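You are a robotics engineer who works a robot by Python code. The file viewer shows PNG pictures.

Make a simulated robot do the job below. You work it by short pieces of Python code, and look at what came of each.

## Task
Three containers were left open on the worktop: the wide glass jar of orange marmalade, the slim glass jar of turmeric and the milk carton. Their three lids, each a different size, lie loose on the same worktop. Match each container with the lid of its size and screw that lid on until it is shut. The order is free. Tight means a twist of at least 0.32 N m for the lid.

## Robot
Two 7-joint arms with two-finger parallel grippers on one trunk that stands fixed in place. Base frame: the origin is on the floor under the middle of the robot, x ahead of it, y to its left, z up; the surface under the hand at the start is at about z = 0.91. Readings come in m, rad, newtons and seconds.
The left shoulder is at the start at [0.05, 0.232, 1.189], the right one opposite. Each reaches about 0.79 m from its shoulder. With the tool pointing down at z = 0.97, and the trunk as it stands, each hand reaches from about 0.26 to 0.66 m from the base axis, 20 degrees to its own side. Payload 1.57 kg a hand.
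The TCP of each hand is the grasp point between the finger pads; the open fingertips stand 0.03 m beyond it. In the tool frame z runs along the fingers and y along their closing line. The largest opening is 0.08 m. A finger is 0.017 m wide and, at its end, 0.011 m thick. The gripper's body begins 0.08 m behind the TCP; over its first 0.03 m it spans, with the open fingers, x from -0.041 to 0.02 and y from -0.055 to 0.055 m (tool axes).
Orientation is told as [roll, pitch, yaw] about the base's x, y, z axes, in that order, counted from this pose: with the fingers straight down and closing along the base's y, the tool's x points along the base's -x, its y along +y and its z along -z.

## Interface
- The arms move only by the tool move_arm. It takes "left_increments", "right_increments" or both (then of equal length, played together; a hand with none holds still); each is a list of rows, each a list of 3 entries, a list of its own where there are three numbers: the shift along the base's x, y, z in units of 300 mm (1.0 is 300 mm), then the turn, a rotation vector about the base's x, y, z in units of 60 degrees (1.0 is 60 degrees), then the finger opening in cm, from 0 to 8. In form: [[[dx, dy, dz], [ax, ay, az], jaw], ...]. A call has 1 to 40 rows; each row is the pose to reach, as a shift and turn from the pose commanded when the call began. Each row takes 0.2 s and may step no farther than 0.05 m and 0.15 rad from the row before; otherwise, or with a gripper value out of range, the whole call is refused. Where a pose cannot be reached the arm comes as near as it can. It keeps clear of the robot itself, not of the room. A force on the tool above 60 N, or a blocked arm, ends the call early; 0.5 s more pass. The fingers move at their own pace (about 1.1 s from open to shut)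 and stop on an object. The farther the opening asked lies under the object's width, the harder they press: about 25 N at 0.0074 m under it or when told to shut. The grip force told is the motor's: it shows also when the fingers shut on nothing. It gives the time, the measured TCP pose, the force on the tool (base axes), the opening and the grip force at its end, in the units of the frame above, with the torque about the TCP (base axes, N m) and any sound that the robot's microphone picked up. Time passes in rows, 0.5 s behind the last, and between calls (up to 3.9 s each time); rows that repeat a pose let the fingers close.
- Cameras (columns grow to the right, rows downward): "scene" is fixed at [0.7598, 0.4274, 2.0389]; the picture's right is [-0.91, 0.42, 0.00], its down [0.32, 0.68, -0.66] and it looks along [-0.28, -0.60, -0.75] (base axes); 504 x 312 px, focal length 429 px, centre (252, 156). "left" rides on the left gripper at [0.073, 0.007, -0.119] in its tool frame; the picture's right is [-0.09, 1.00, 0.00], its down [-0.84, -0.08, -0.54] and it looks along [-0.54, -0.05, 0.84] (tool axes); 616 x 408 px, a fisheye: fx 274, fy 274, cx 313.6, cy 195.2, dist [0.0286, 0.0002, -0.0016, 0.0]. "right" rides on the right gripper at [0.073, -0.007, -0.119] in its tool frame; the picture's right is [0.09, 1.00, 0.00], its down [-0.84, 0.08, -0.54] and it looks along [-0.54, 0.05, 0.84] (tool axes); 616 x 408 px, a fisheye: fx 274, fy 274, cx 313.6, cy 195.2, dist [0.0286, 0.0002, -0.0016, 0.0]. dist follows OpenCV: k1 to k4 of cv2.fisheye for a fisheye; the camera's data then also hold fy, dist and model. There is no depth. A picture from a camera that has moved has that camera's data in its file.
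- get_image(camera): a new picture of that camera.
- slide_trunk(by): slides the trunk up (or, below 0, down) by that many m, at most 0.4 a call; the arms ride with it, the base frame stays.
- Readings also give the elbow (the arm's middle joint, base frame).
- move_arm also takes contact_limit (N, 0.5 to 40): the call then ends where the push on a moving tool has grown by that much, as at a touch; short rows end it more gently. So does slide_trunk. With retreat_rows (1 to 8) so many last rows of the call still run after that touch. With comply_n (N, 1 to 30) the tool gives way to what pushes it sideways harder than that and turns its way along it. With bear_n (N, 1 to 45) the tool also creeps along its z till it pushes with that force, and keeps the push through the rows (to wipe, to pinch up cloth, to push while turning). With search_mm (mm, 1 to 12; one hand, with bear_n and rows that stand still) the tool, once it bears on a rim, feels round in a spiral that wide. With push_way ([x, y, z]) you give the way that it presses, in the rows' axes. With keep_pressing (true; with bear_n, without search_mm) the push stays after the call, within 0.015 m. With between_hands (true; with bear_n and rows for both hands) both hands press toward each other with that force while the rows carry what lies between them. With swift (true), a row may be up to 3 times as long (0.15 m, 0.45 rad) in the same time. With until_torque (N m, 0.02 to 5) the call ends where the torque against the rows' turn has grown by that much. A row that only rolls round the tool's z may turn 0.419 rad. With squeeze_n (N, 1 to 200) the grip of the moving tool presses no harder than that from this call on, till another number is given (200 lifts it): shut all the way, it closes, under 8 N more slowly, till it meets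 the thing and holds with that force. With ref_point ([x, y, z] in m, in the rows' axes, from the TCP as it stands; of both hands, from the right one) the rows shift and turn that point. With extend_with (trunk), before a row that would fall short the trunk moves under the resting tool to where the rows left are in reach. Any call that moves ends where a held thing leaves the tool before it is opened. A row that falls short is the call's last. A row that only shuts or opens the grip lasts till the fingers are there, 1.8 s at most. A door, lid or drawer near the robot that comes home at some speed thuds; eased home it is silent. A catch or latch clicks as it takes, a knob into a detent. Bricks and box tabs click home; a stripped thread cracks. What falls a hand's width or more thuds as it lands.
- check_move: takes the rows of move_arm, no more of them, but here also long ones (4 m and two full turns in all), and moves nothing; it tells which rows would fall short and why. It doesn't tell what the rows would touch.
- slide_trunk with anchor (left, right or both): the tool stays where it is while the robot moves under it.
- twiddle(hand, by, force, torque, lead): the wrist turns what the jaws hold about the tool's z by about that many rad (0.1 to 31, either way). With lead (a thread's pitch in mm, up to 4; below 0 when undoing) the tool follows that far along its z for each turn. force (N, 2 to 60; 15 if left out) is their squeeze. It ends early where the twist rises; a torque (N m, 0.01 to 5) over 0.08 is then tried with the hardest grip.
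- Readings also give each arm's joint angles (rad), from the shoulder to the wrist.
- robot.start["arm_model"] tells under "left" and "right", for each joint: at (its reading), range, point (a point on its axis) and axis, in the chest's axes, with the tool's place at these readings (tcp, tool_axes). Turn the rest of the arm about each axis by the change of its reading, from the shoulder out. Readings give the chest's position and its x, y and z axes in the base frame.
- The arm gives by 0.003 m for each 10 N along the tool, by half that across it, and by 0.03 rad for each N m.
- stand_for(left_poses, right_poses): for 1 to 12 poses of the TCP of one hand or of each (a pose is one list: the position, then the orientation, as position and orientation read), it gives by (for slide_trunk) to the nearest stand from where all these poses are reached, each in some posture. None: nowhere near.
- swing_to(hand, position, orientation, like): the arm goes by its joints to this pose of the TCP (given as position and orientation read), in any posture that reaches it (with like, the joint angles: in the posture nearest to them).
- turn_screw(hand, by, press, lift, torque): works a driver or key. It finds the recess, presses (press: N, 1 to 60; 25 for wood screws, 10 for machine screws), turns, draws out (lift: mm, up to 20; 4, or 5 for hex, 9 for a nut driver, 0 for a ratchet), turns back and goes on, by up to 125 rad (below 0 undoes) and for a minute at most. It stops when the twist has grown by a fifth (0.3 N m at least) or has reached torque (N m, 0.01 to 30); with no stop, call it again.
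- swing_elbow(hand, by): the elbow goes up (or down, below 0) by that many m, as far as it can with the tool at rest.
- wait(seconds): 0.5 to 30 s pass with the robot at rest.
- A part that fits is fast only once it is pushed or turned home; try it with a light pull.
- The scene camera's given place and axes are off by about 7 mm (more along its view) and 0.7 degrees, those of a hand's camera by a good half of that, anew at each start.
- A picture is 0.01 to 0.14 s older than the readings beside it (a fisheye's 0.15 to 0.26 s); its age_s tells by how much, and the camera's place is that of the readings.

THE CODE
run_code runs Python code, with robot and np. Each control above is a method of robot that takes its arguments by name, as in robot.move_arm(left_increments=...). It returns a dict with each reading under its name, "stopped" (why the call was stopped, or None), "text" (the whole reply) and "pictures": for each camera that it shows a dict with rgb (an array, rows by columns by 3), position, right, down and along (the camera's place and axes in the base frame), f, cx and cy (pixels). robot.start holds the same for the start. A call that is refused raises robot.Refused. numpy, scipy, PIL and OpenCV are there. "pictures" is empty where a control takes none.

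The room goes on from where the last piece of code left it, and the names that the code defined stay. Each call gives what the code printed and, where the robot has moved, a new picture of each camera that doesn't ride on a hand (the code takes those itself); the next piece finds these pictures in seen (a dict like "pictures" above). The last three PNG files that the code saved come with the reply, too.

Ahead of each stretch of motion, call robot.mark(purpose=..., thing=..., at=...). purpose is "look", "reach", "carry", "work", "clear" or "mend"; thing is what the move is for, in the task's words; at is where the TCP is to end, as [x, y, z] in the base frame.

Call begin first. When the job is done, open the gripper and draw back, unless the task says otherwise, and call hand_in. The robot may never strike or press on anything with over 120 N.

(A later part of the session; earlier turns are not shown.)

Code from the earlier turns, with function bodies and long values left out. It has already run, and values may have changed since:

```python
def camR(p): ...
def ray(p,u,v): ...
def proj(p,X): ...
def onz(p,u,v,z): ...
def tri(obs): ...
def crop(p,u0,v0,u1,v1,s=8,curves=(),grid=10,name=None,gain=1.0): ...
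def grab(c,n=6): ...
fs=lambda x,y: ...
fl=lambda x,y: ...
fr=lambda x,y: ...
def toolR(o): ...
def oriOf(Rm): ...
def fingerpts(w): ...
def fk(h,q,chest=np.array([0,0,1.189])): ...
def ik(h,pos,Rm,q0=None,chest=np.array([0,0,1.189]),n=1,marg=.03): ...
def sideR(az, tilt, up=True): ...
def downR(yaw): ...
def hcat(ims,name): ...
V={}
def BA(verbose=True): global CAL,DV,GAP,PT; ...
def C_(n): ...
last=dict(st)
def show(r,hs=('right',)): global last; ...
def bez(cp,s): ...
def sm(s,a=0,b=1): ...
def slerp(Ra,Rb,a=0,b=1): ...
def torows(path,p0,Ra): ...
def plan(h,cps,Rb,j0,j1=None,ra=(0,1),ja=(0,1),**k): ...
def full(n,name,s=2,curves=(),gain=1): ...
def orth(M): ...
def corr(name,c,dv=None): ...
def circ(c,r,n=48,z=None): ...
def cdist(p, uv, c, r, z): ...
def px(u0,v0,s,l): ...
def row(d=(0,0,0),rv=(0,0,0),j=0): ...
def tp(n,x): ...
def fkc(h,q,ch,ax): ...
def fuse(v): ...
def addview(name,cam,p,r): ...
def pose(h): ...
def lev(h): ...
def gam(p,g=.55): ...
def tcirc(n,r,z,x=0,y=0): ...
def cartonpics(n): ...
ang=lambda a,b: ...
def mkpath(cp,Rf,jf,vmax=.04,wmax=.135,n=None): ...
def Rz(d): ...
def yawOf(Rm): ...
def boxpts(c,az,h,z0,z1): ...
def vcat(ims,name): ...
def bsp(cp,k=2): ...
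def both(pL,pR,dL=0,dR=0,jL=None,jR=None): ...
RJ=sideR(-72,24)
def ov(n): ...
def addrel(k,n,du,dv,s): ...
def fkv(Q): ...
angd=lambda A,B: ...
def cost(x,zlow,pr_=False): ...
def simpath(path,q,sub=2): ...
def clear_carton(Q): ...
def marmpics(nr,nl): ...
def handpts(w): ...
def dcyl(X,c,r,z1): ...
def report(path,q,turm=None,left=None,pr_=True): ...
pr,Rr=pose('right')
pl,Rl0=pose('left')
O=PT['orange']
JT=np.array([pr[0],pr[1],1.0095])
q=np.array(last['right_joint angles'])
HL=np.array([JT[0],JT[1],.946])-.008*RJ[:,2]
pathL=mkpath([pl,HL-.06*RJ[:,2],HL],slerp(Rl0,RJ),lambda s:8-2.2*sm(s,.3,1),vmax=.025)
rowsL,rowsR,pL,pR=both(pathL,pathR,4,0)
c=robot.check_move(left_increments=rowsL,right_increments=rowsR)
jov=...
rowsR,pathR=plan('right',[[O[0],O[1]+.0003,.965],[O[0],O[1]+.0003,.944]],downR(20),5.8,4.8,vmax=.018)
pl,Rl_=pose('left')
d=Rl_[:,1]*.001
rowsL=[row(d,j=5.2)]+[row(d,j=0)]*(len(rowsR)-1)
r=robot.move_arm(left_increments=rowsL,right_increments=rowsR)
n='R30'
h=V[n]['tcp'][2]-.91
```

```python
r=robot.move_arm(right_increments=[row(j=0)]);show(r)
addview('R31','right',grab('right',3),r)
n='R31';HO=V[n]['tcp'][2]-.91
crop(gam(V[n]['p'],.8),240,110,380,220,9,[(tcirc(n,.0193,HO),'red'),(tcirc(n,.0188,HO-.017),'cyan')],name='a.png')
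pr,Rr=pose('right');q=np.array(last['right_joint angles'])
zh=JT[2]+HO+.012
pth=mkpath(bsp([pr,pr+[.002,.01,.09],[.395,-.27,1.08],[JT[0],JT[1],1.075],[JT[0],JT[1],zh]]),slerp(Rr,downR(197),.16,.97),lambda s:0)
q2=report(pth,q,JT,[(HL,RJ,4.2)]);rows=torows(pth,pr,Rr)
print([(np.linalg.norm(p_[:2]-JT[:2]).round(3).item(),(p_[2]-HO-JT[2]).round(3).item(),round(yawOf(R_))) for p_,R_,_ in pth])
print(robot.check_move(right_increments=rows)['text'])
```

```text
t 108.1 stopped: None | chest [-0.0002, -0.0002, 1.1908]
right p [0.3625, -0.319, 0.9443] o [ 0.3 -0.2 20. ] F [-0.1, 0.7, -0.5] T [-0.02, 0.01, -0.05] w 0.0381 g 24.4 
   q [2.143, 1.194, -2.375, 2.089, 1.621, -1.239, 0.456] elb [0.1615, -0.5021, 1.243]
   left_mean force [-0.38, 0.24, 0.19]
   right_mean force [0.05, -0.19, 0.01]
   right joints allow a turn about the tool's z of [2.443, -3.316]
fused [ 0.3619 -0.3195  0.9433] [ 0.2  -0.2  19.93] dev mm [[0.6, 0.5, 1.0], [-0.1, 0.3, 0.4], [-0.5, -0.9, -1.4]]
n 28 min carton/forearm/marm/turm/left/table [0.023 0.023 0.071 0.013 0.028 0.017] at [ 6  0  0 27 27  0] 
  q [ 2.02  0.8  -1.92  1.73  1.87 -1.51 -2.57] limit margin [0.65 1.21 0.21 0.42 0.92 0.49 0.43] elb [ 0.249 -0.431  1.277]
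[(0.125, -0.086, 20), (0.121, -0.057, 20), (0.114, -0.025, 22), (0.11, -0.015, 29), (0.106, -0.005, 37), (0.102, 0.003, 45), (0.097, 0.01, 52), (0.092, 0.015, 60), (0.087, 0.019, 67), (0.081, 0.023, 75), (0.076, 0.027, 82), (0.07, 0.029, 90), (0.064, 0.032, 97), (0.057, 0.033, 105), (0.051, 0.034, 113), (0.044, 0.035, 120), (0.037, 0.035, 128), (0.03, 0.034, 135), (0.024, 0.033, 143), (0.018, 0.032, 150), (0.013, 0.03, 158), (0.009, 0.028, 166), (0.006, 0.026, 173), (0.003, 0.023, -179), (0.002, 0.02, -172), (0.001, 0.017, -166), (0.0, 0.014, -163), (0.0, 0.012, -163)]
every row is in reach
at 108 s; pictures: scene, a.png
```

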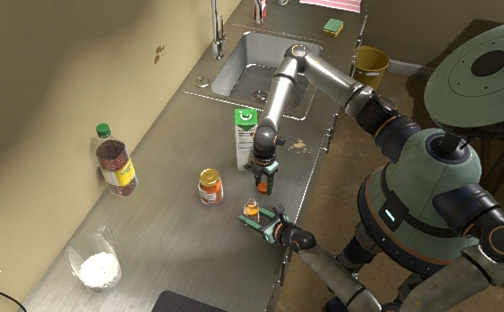

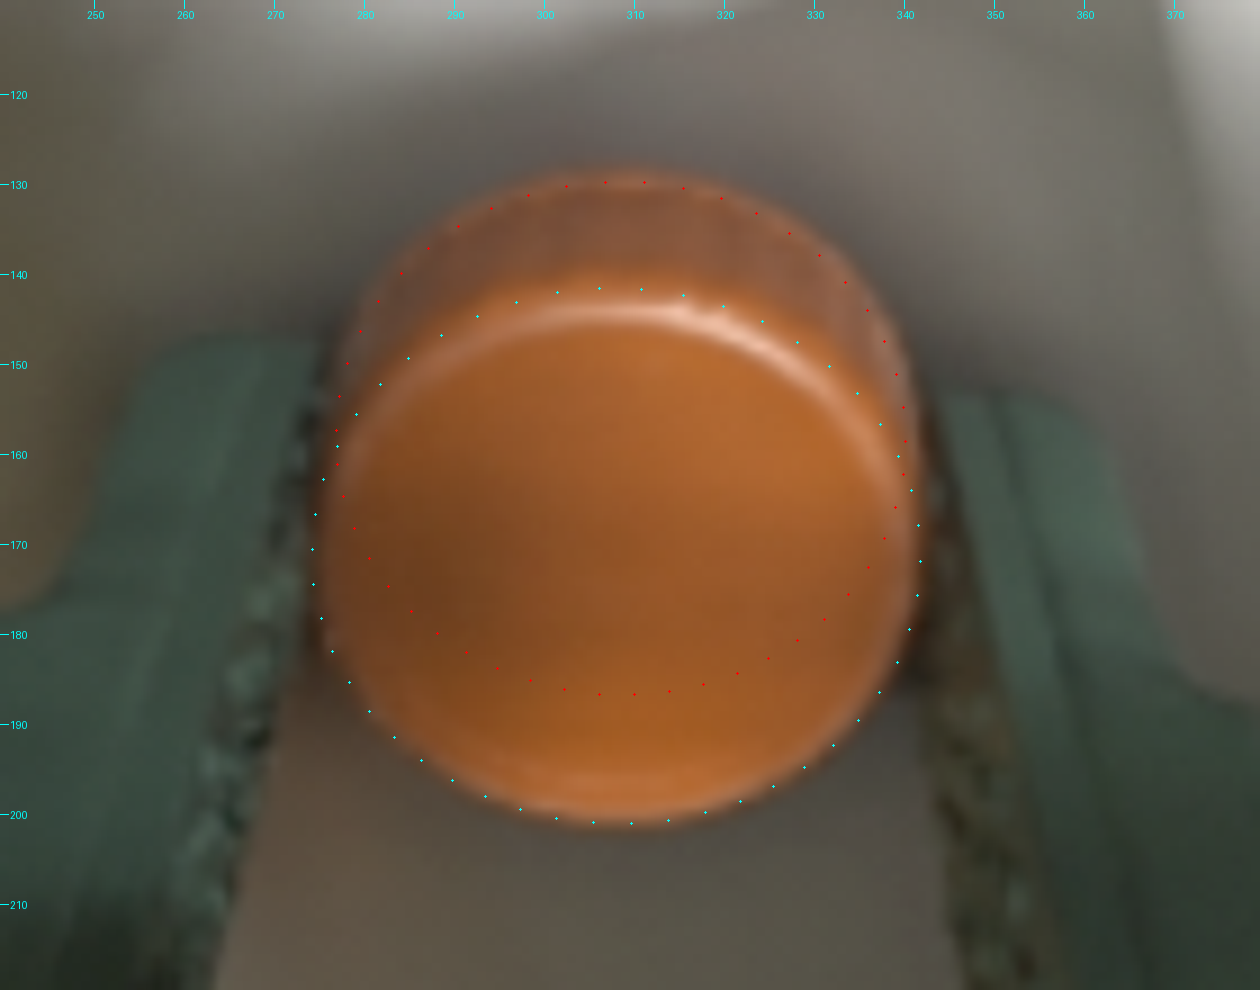

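```python
pth=mkpath(bsp([pr,pr+[.003,.02,.09],[.40,-.262,1.08],[JT[0],JT[1],1.075],[JT[0],JT[1],zh]]),slerp(Rr,downR(197),.14,.97),lambda s:0)
report(pth,q,JT,[(HL,RJ,4.2)]);rows=torows(pth,pr,Rr)
robot.mark(purpose='carry',thing='orange lid to the turmeric jar',at=[float(JT[0]),float(JT[1]),1.032])
r=robot.move_arm(right_increments=rows);show(r,('right','left'))
addview('L19','left',grab('left',3),r);addview('R32','right',grab('right',3),r)
def turmpics(nr,nl):
    t=V[nr]['tcp']
    crop(gam(V[nr]['p'],.8),250,80,370,210,8,[(tcirc(nr,.0193,HO),'red'),(tcirc(nr,.0218,t[2]-.975),'blue'),(tcirc(nr,.0168,t[2]-JT[2]),'blue'),(proj(C_(nr),circ(JT,.0218,z=.975)),'lime')],name='a.png')
    crop(V[nl]['p'],200,0,400,200,5,jov(nl)+[(proj(C_(nl),circ(JT,.0197,z=t[2]-HO)),'lime')],name='b.png')
turmpics('R32','L19');print(JT-V['R32']['tcp'])
```

```text
n 28 min carton/forearm/marm/turm/left/table [0.027 0.024 0.071 0.013 0.028 0.016] at [ 6  0  0 27 27  0] 
  q [ 2.02  0.81 -1.92  1.73  1.87 -1.51 -2.57] limit margin [0.67 1.21 0.21 0.41 0.92 0.48 0.43] elb [ 0.249 -0.431  1.277]
t 114.0 stopped: None | chest [-0.0002, -0.0002, 1.191]
right p [0.4495, -0.2268, 1.0554] o [  -0.1    0.4 -162.6] F [-0.2, -0.2, -0.6] T [0.03, 0.0, -0.02] w 0.0381 g 24.8 
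   q [1.937, 0.822, -1.815, 1.737, 1.817, -1.553, -2.562] elb [0.253, -0.4354, 1.264]
left p [0.4472, -0.2204, 0.9483] o [ -0.1  66.1 107.8] F [0.0, -0.2, -0.1] T [0.01, 0.01, 0.03] w 0.0414 g 24.9 
   q [1.122, 0.087, -1.553, 1.457, -2.337, 0.365, 0.354] elb [0.3132, 0.237, 1.0617]
   right joints allow a turn about the tool's z of [5.76, -0.349]
fused [ 0.4466 -0.2203  0.9493] [  0.02  66.16 107.99] dev mm [[0.6, -0.1, -1.0], [-0.4, -0.1, 0.6], [-0.2, 0.2, 0.4]]
fused [ 0.4498 -0.2263  1.0542] [  -0.09    0.36 -162.6 ] dev mm [[-0.3, -0.5, 1.2], [-0.8, 0.3, 0.6], [1.1, 0.2, -1.7]]
[-0.0012 -0.0007 -0.0447]
at 114 s; pictures: scene, a.png, b.png
```

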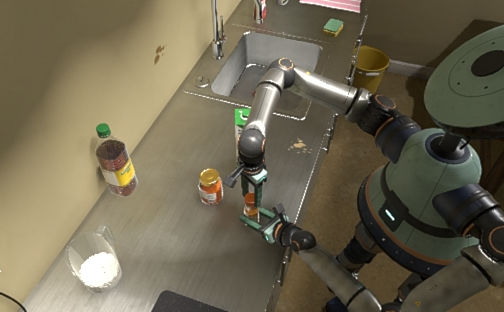

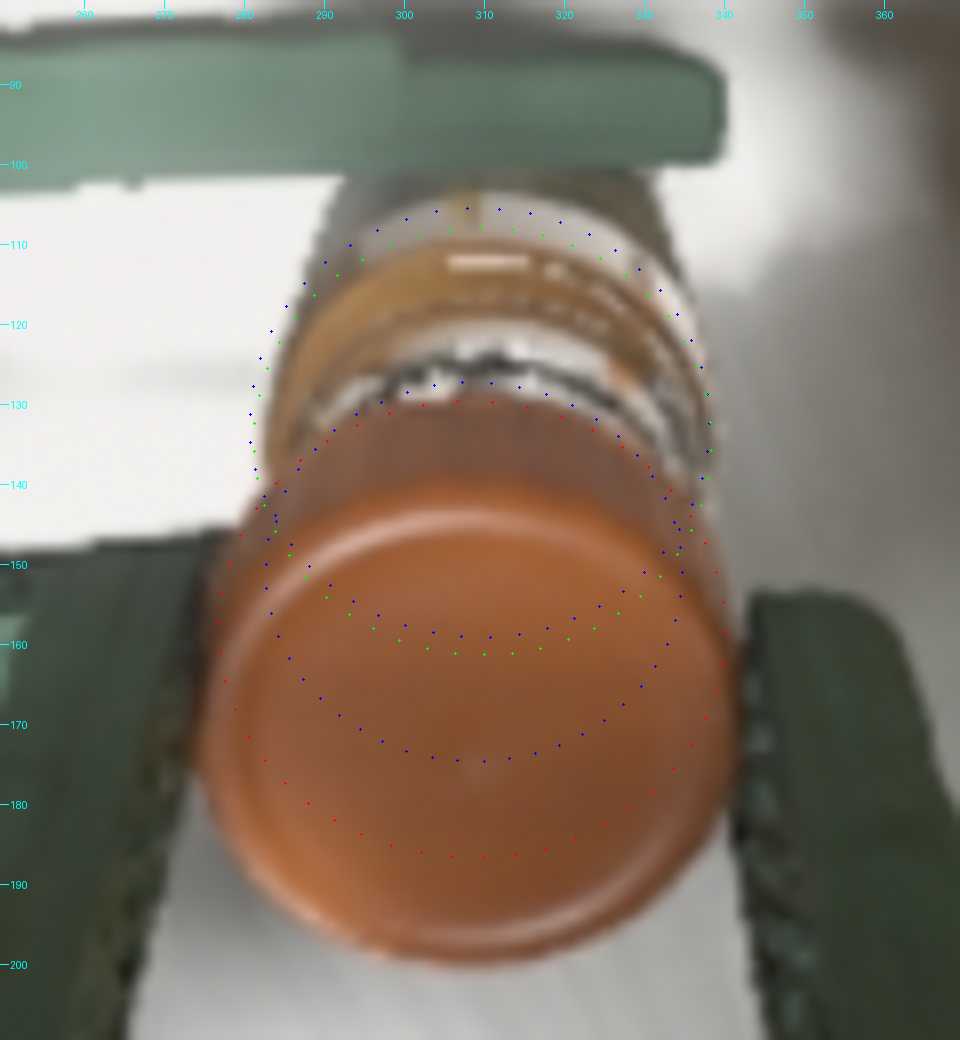

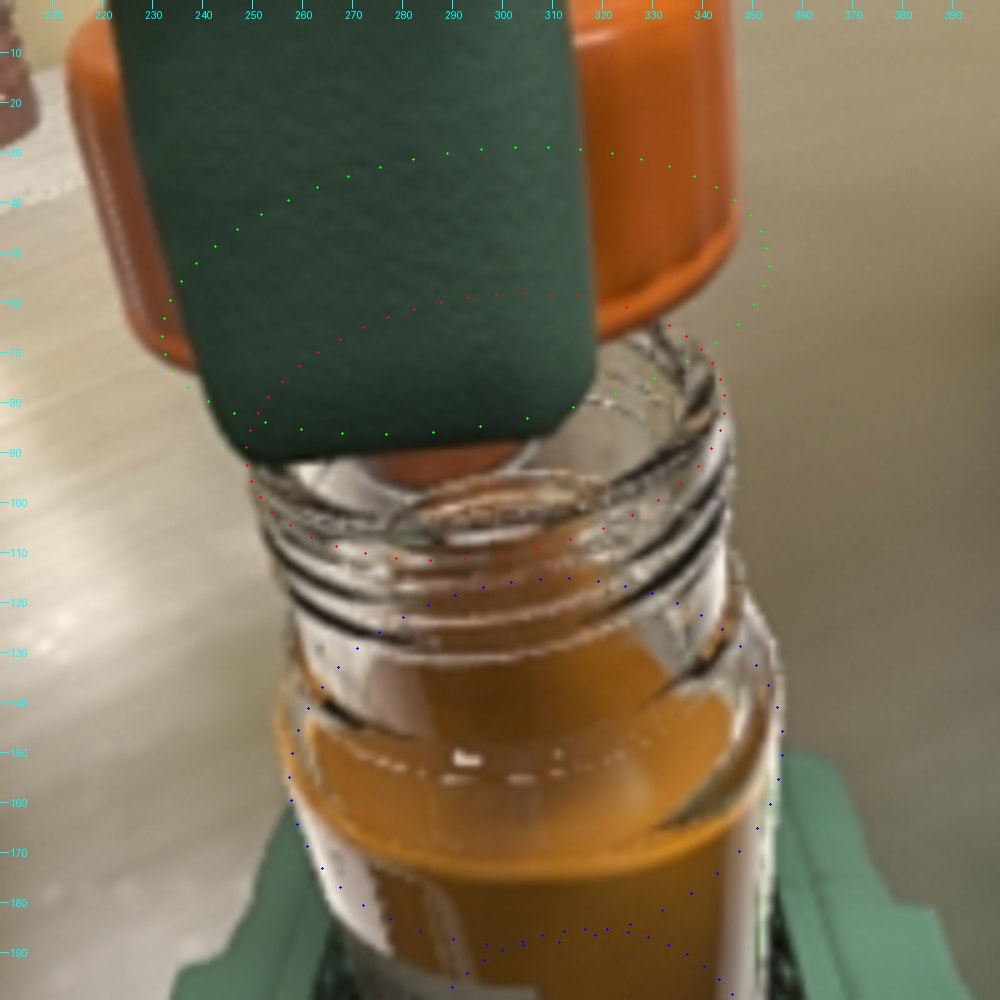

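```python
rv=lev('right')*.6
rows=[row((-.0017*k,-.0013*k,-z*1e-3),rv*k) for k,z in((.5,3.5),(.95,8),(1,8.7))]
r=robot.move_arm(right_increments=rows);show(r)
addview('L20','left',grab('left',3),r);addview('R33','right',grab('right',3),r)
turmpics('R33','L20');print(JT-V['R33']['tcp'])
```

```text
t 114.7 stopped: None | chest [-0.0002, -0.0002, 1.191]
right p [0.4476, -0.2267, 1.0465] o [  -0.1    0.4 -162.6] F [0.4, 0.0, 0.8] T [-0.02, 0.03, -0.01] w 0.0381 g 24.7 
   q [1.925, 0.831, -1.819, 1.752, 1.805, -1.539, -2.555] elb [0.2517, -0.4354, 1.2573]
   right joints allow a turn about the tool's z of [5.76, -0.349]
fused [ 0.4466 -0.2203  0.9492] [ -0.02  66.16 107.95] dev mm [[0.6, -0.1, -0.9], [-0.4, -0.1, 0.7], [-0.2, 0.2, 0.3]]
fused [ 0.4476 -0.2268  1.0469] [  -0.11    0.38 -162.67] dev mm [[-0.0, 0.1, -0.4], [-0.5, 0.1, 1.0], [0.5, -0.2, -0.6]]
[ 0.001  -0.0002 -0.0374]
at 115 s; pictures: scene, a.png, b.png
```

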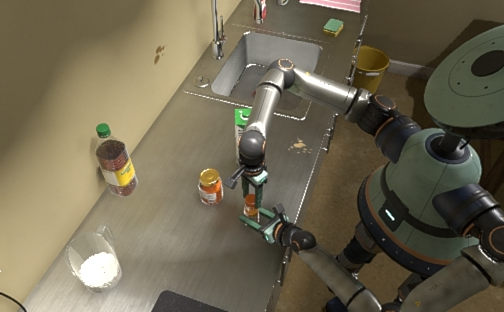

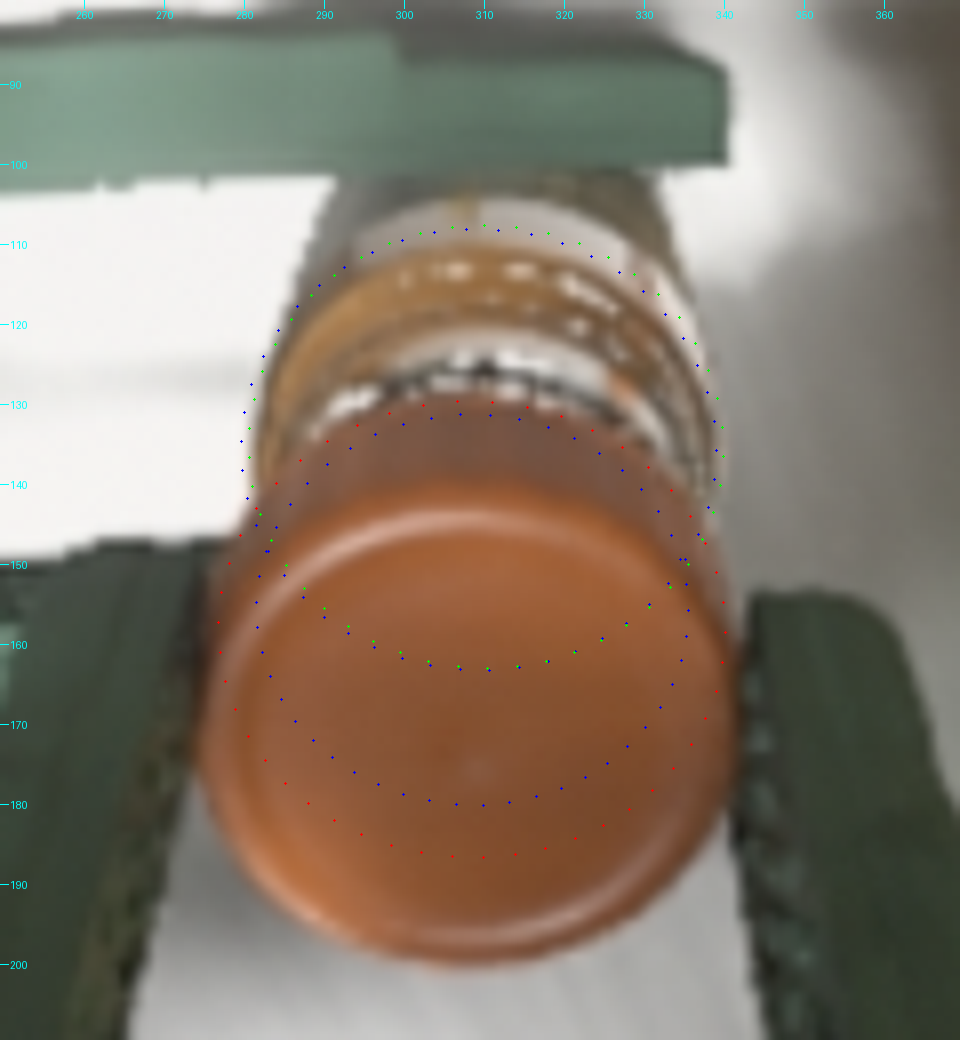

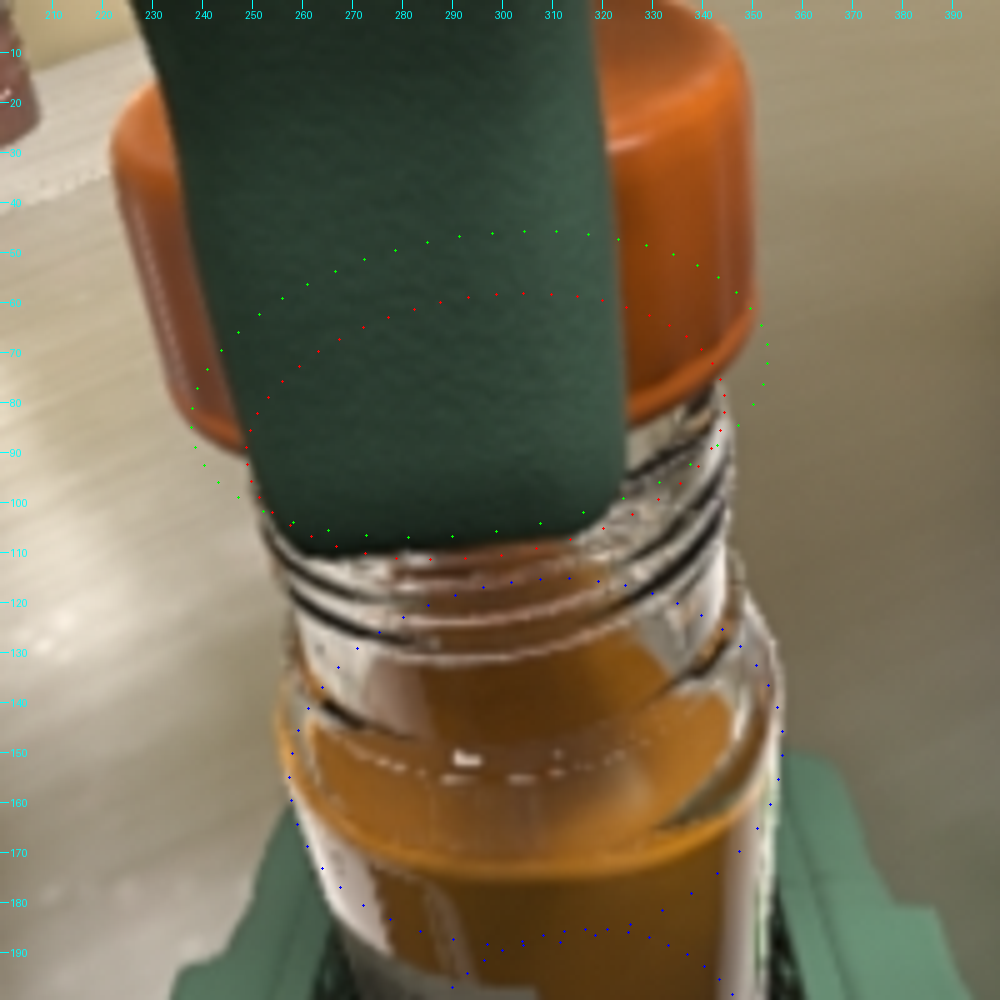

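```python
rows=[row((.0003,-.0007,-z*1e-3)) for z in np.arange(1.5,19,1.)]
r=robot.move_arm(right_increments=rows,contact_limit=2.5);show(r,('right','left'))
addview('L21','left',grab('left',3),r);addview('R34','right',grab('right',3),r)
turmpics('R34','L21');print(JT-V['R34']['tcp']+[0,0,HO])
```

```text
t 118.6 stopped: stopped in row 17 (right hand): the force on the tool changed by as much as was asked; the commanded pose now lies on the row's line, as far along as the tool got | chest [-0.0002, -0.0002, 1.191]
right p [0.4479, -0.2279, 1.0317] o [   0.1    0.4 -162.6] F [0.4, 0.3, 0.3] T [-0.02, 0.01, 0.0] w 0.0381 g 24.0 
   q [1.892, 0.836, -1.827, 1.761, 1.777, -1.513, -2.552] elb [0.2553, -0.4369, 1.2506]
left p [0.447, -0.2205, 0.9484] o [ -0.5  66.2 107.5] F [-1.2, -0.3, 0.3] T [0.03, -0.08, -0.03] w 0.0414 g 24.7 
   q [1.121, 0.087, -1.552, 1.457, -2.34, 0.365, 0.353] elb [0.3132, 0.237, 1.0617]
   right joints allow a turn about the tool's z of [5.76, -0.349]
   stopped in row 17 (right hand) the force on the tool changed by as much as was asked; the commanded pose now lies on the row's line, as far along as the tool got
fused [ 0.4466 -0.2204  0.9494] [ -0.32  66.23 107.68] dev mm [[0.4, -0.1, -1.0], [-0.2, -0.0, 0.7], [-0.2, 0.1, 0.3]]
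fused [ 0.4479 -0.2278  1.0317] [  -0.02    0.3  -162.66] dev mm [[0.0, -0.1, 0.0], [-0.7, 0.0, 0.2], [0.7, 0.0, -0.2]]
[0.0007 0.0008 0.0111]
at 119 s; pictures: scene, a.png, b.png
```

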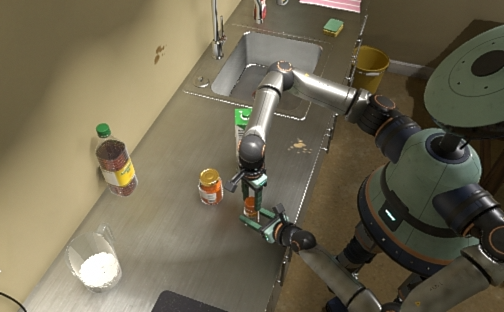

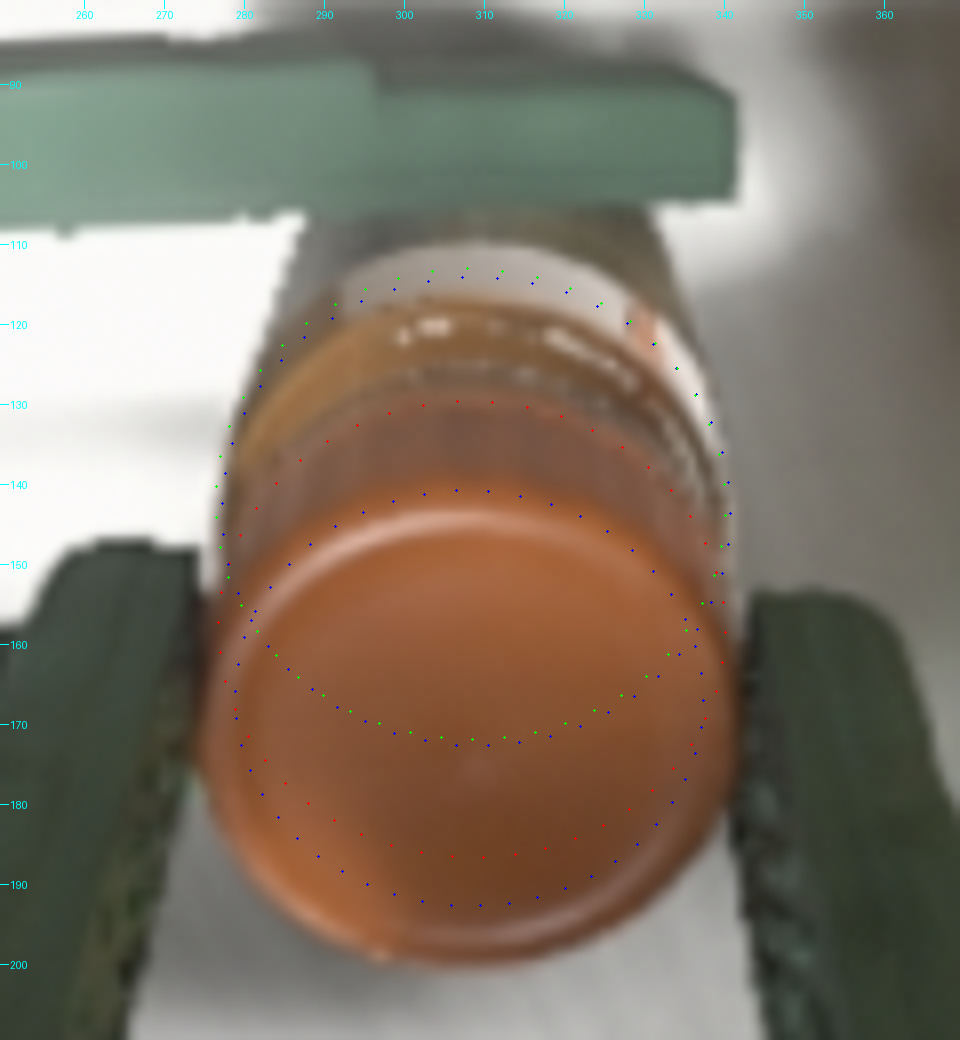

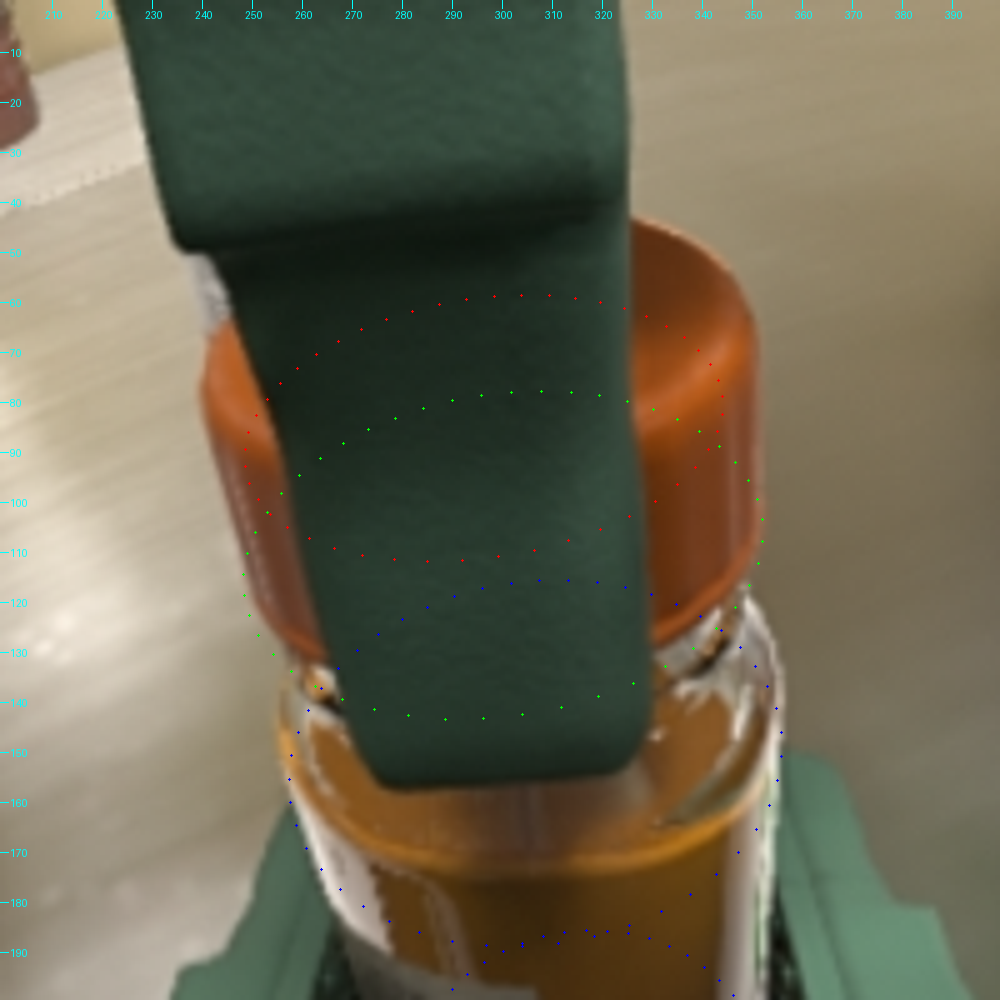

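```python
angs=[0,4]+list(np.arange(11,230,8.35));angs+=[angs[-1]+4.5*i for i in range(1,41-len(angs))]
print(len(angs),angs[-1])
c=robot.check_move(right_increments=[row((0,0,-.003*a/270),rv=(0,0,-a)) for a in angs]);print(c['text'])
pr,Rr=pose('right');pl,Rl_=pose('left')
report([(pr-[0,0,.003*a/270],Rz(-a)@Rr,3.8) for a in angs],np.array(last['right_joint angles']),None,[(pl,Rl_,4.2)])
if 'every row' in c['text']:
    robot.mark(purpose='work',thing='screw the orange lid onto the turmeric jar',at=[float(pr[0]),float(pr[1]),1.029])
    r=robot.move_arm(right_increments=[row(rv=(0,0,-a)) for a in angs],bear_n=5,until_torque=.33);show(r,('right','left'))
    addview('L22','left',grab('left',3),r);addview('R35','right',grab('right',3),r)
    turmpics('R35','L22')
```

```text
40 277.6
every row is in reach
n 40 min carton/forearm/marm/turm/left/table [0.098 0.071 0.086 1.    0.024 0.089] at [18  0 23  0 17 39] 
  q [ 2.15  0.75 -2.19  1.75  1.96 -1.31  2.22] limit margin [0.82 1.15 0.37 0.75 0.9  0.49 0.45] elb [ 0.246 -0.42   1.304]
t 127.3 stopped: stopped in row 38 (right hand): the torque grew by the amount asked; the commanded pose is now the measured one | chest [-0.0002, -0.0001, 1.191]
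right p [0.4476, -0.227, 1.0292] o [  0.5  -0.1 -67.4] F [0.3, 0.3, 0.8] T [0.03, 0.02, -0.13] w 0.0381 g 24.8 
   q [1.887, 0.838, -1.827, 1.766, 1.766, -1.504, 2.073] elb [0.2517, -0.4365, 1.2518]
left p [0.4467, -0.2202, 0.9484] o [ -1.   66.4 106.8] F [-0.9, 0.6, -0.3] T [0.0, -0.07, 0.14] w 0.0414 g 24.8 
   q [1.122, 0.089, -1.555, 1.459, -2.339, 0.363, 0.347] elb [0.3132, 0.237, 1.0617]
   right joints allow a turn about the tool's z of [0.873, -5.061]
   stopped in row 38 (right hand) the torque grew by the amount asked; the commanded pose is now the measured one
fused [ 0.4461 -0.2194  0.9493] [ -1.05  66.29 106.74] dev mm [[0.6, -0.8, -0.9], [-0.3, -0.4, 0.2], [-0.4, 1.2, 0.8]]
fused [ 0.4483 -0.227   1.0291] [  0.55  -0.13 -67.52] dev mm [[-0.7, 0.0, 0.1], [-0.2, -0.5, 0.5], [1.0, 0.5, -0.6]]
at 127 s; pictures: scene, a.png, b.png
```

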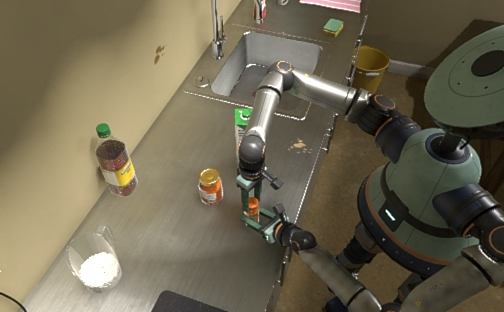

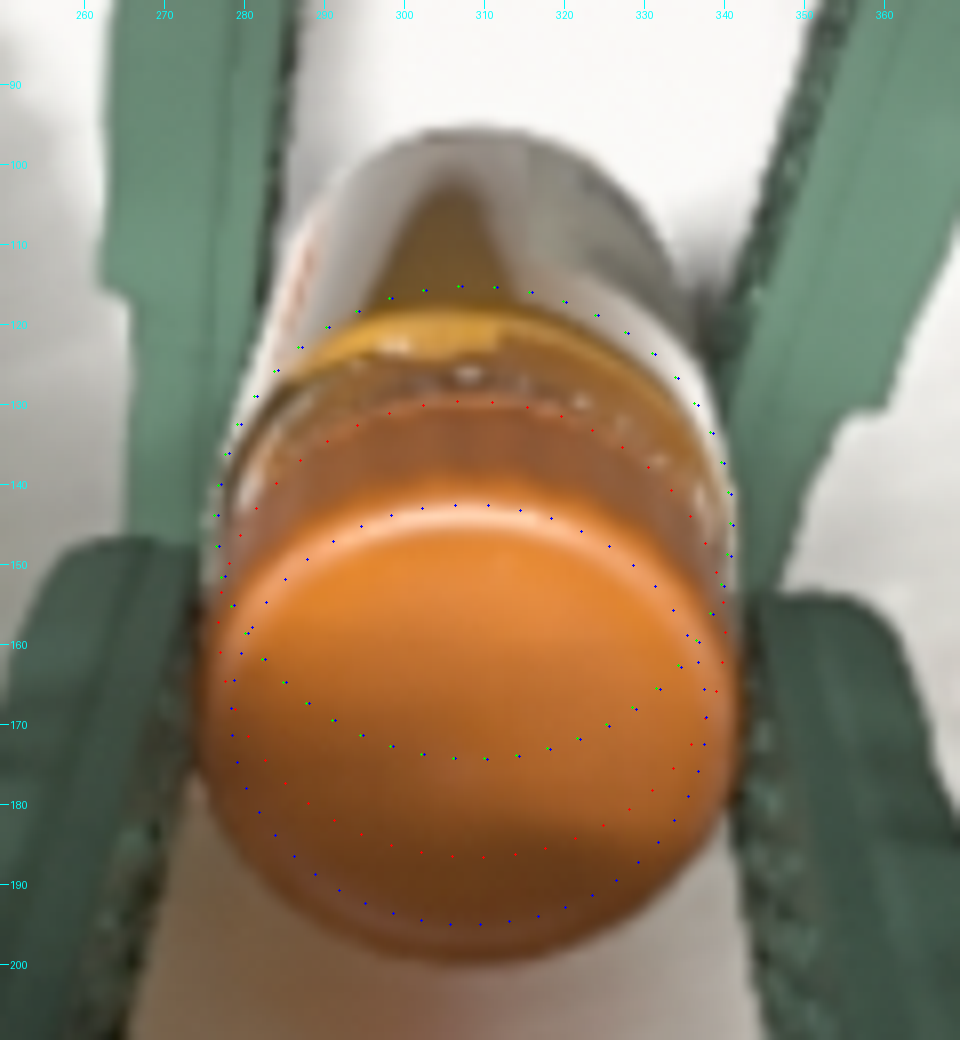

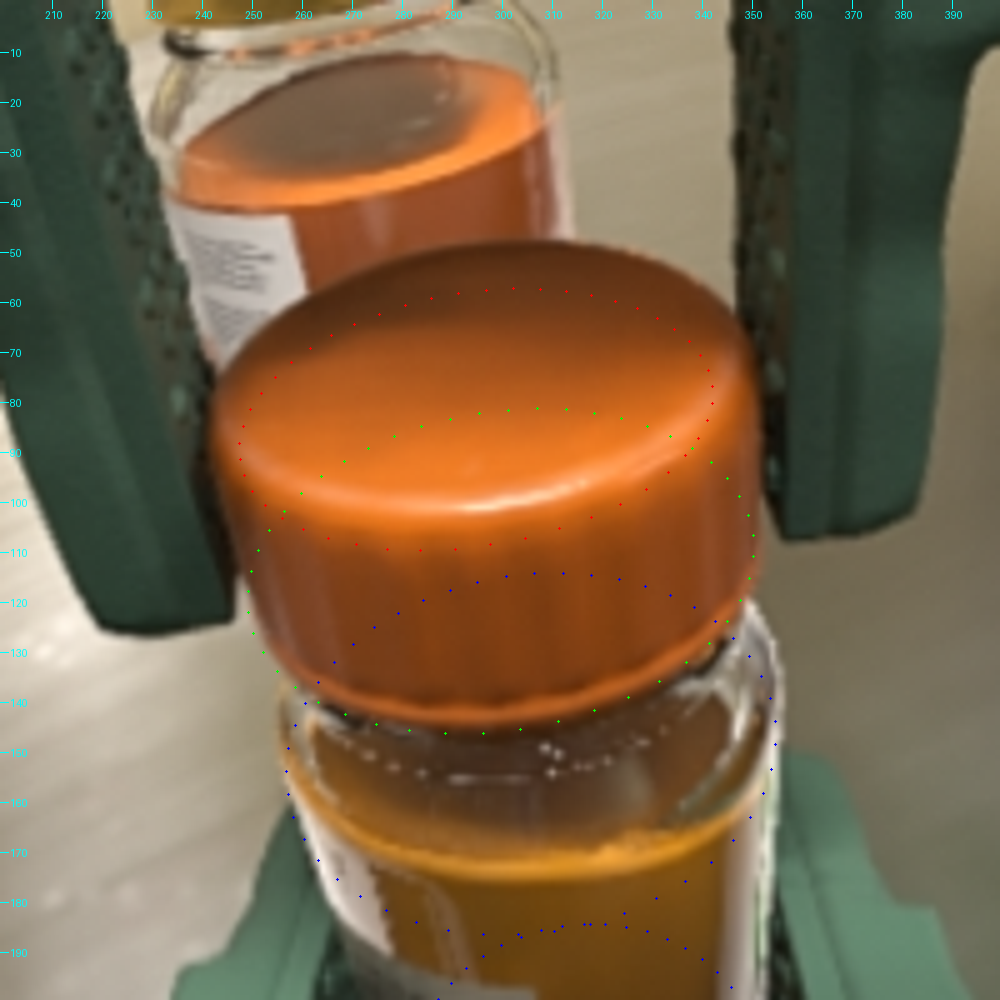

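```python
r=robot.move_arm(right_increments=[row(rv=(0,0,-a)) for a in(2,4,5)]);show(r,('right','left'))
addview('L23','left',grab('left',3),r);addview('R36','right',grab('right',3),r)
crop(V['L23']['p'],200,0,400,260,4,name='a.png')
```

```text
t 128.4 stopped: None | chest [-0.0002, -0.0002, 1.1911]
right p [0.4474, -0.227, 1.0291] o [  0.3   0.2 -71.7] F [-0.2, 0.0, 0.6] T [0.04, 0.08, 0.34] w 0.0381 g 25.2 
   q [1.885, 0.836, -1.827, 1.761, 1.772, -1.508, 2.143] elb [0.253, -0.4376, 1.2533]
left p [0.4455, -0.2198, 0.9492] o [ -0.6  66.2 106.3] F [0.4, 1.1, 0.3] T [-0.06, 0.03, -0.32] w 0.041 g 24.5 
   q [1.147, 0.089, -1.581, 1.452, -2.292, 0.339, 0.328] elb [0.3191, 0.2404, 1.0697]
   right joints allow a turn about the tool's z of [0.873, -5.061]
fused [ 0.4457 -0.22    0.9496] [ -0.66  66.2  106.2 ] dev mm [[-0.2, 0.2, -0.4], [-0.7, -0.3, 0.2], [0.9, 0.1, 0.1]]
fused [ 0.4479 -0.2272  1.0286] [  0.27   0.16 -71.71] dev mm [[-0.5, 0.2, 0.5], [-0.4, -0.4, 0.6], [0.9, 0.2, -1.1]]
at 128 s; pictures: scene, a.png
```

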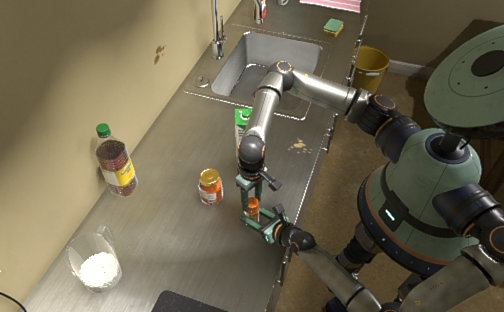

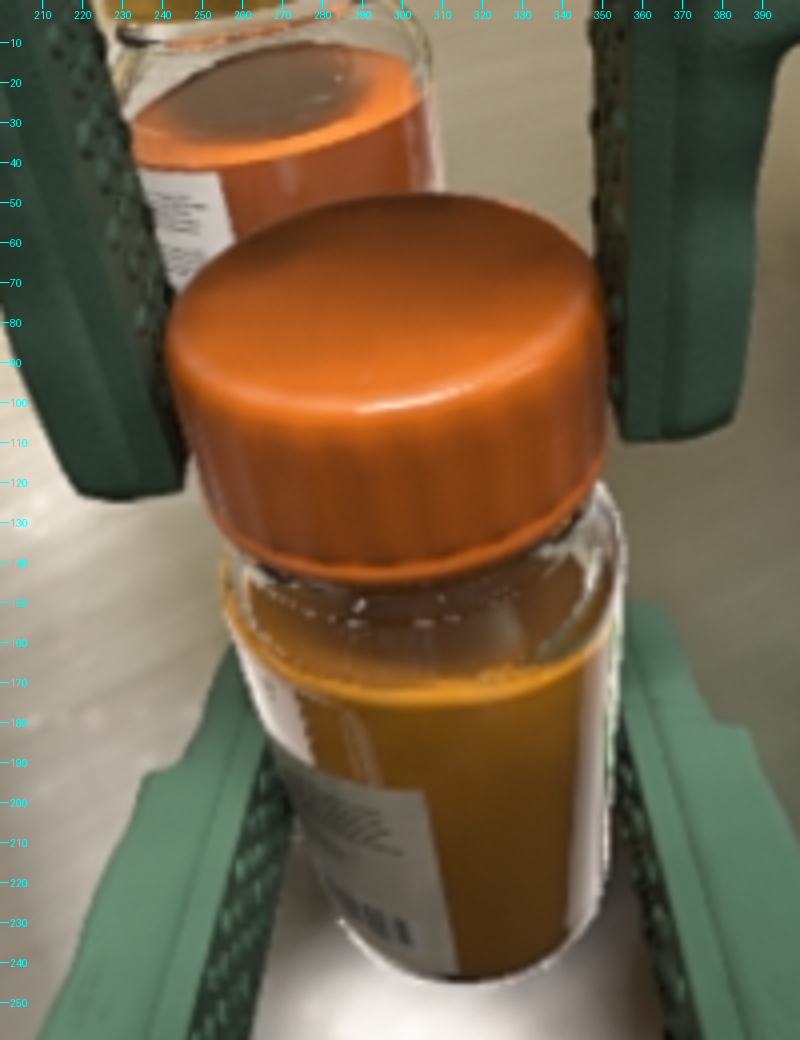

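```python
r=robot.move_arm(right_increments=[row(rv=(0,0,-a)) for a in(2,4,5)]);show(r,('right','left'))
addview('L24','left',grab('left',3),r);addview('R37','right',grab('right',3),r)
hcat([crop(V[n]['p'],215,30,390,260,4) for n in('L23','L24')],'a.png')
```

```text
t 129.2 stopped: None | chest [-0.0002, -0.0002, 1.1911]
right p [0.4482, -0.2281, 1.0282] o [  0.2   0.1 -76.4] F [-2.7, 0.2, 2.3] T [0.06, 0.18, 0.58] w 0.0381 g 24.5 
   q [1.885, 0.836, -1.827, 1.763, 1.77, -1.51, 2.225] elb [0.253, -0.4376, 1.2533]
left p [0.4451, -0.2199, 0.9492] o [ -0.3  66.2 106.3] F [3.1, -1.9, -0.6] T [0.02, 0.09, -0.54] w 0.0411 g 24.3 
   q [1.15, 0.091, -1.587, 1.45, -2.281, 0.333, 0.325] elb [0.3192, 0.239, 1.0689]
   right joints allow a turn about the tool's z of [0.698, -5.236]
fused [ 0.445  -0.2194  0.9489] [ -0.35  66.15 106.37] dev mm [[0.1, -0.5, 0.3], [0.2, -0.0, -0.5], [-0.2, 0.6, 0.2]]
fused [ 0.4476 -0.2276  1.0282] [  0.23   0.01 -76.31] dev mm [[0.6, -0.5, -0.0], [-0.5, -0.3, 0.8], [-0.1, 0.8, -0.8]]
at 129 s; pictures: scene, a.png
```

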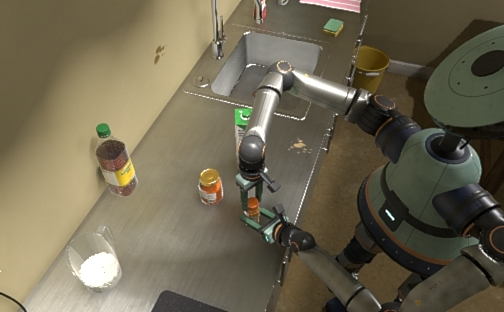

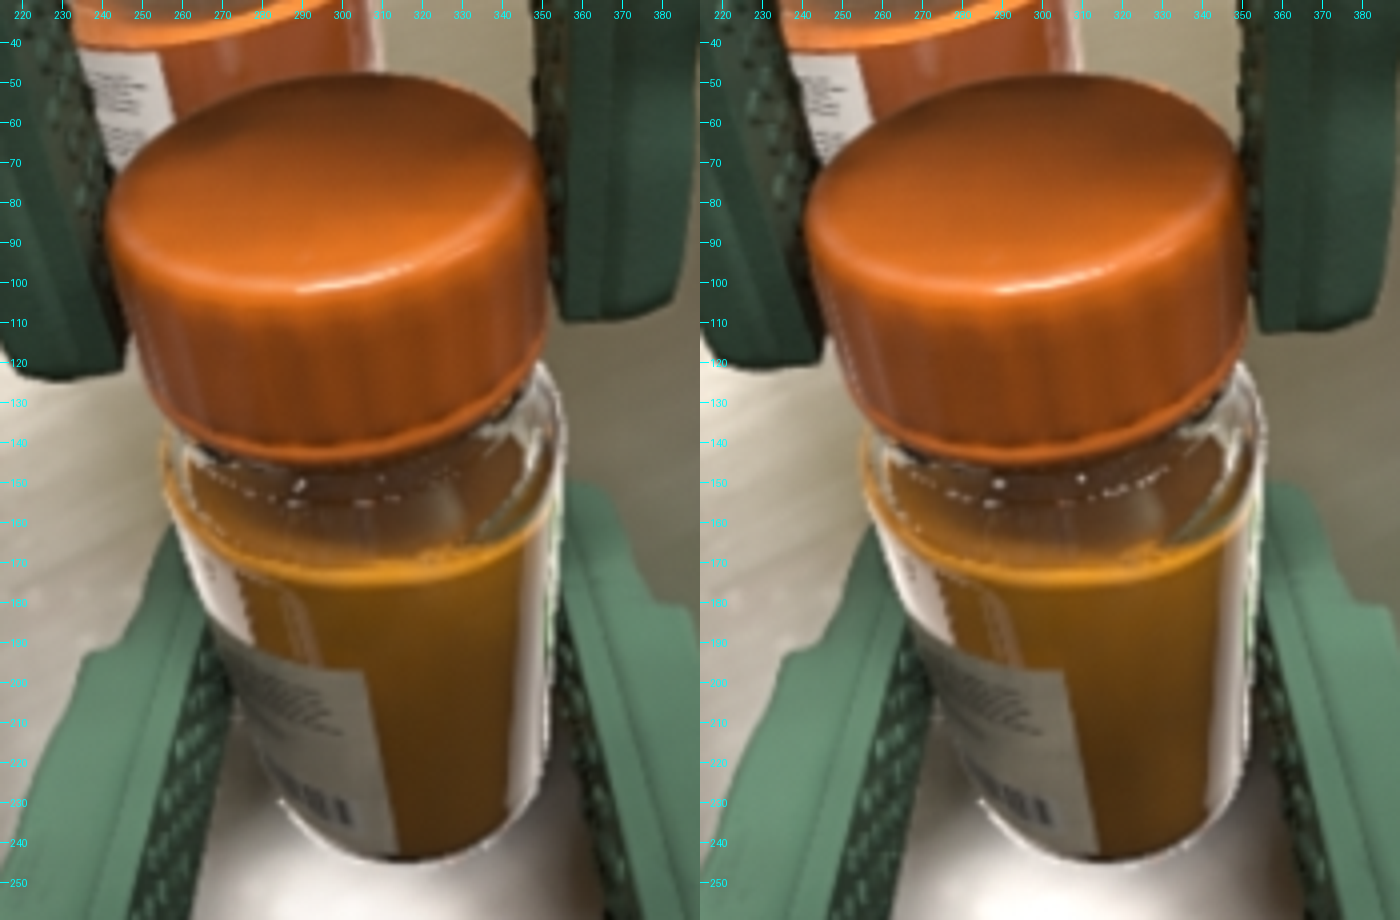

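```python
robot.mark(purpose='clear',thing='turmeric jar, lid is tight',at=[float(x) for x in pose('right')[0]])
r=robot.move_arm(left_increments=[row(j=0),row(j=0),row(j=7)],right_increments=[row(j=5),row(j=7),row(j=7)]);show(r,('right','left'))
pr,Rr=pose('right');pl,Rl0=pose('left');y0=yawOf(Rr)
JT2=np.array([.4478,-.2272,.961]);endL=HL-.17*RJ[:,2]+[0,0,.02]
pathL=mkpath([pl,pl-.08*RJ[:,2],endL],slerp(Rl0,RJ),lambda s:7.9,vmax=.035)
pathR=mkpath(lambda s:pr+(JT2-pr)*np.clip((s-.3)/.7,0,1),lambda s:sideR(y0+(21-y0)*s,90-39*np.clip((s-.15)/.8,0,1),up=False),lambda s:7-1.2*sm(s,.7,1))
rowsL,rowsR,pL,pR=both(pathL,pathR,0,0);report(pR,np.array(r['right_joint angles']),JT2,pL)
c=robot.check_move(left_increments=rowsL,right_increments=rowsR);print(c['text'])
addview('L25','left',grab('left',3),r);JT=np.r_[JT2[:2],1.0095];full('L25','a.png',curves=jov('L25'))
```

```text
t 130.8 stopped: None | chest [-0.0002, -0.0002, 1.191]
right p [0.4478, -0.2284, 1.0268] o [  0.4  -0.2 -76.7] F [-0.1, 0.1, -0.2] T [-0.01, 0.0, 0.02] w 0.0701 g 0.1 
   q [1.885, 0.836, -1.829, 1.763, 1.765, -1.506, 2.234] elb [0.253, -0.4376, 1.2533]
left p [0.4454, -0.2199, 0.9493] o [ -0.8  66.2 106.8] F [0.7, 0.6, -0.3] T [0.03, 0.03, 0.02] w 0.0702 g 0.1 
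   q [1.131, 0.089, -1.564, 1.457, -2.321, 0.356, 0.342] elb [0.3157, 0.239, 1.0633]
   left_mean force [0.54, 0.03, 0.12]
   right_mean force [-0.23, 0.07, 0.3]
   left joints allow a turn about the tool's z of [4.189, -1.745]
   right joints allow a turn about the tool's z of [0.698, -5.236]
n 17 min carton/forearm/marm/turm/left/table [0.087 0.049 0.072 0.007 0.031 0.022] at [16 16 11 15  2 16] 
  q [ 1.78  1.21 -2.07  2.25  0.86 -0.82  0.98] limit margin [1.07 1.22 0.5  0.24 1.09 0.48 0.82] elb [ 0.17  -0.501  1.205]
every row is in reach
fused [ 0.4454 -0.2197  0.9497] [ -0.8   66.18 106.75] dev mm [[-0.0, -0.2, -0.4], [-0.1, -0.4, -0.2], [0.1, 0.6, 0.6]]
at 131 s; pictures: scene, a.png
```

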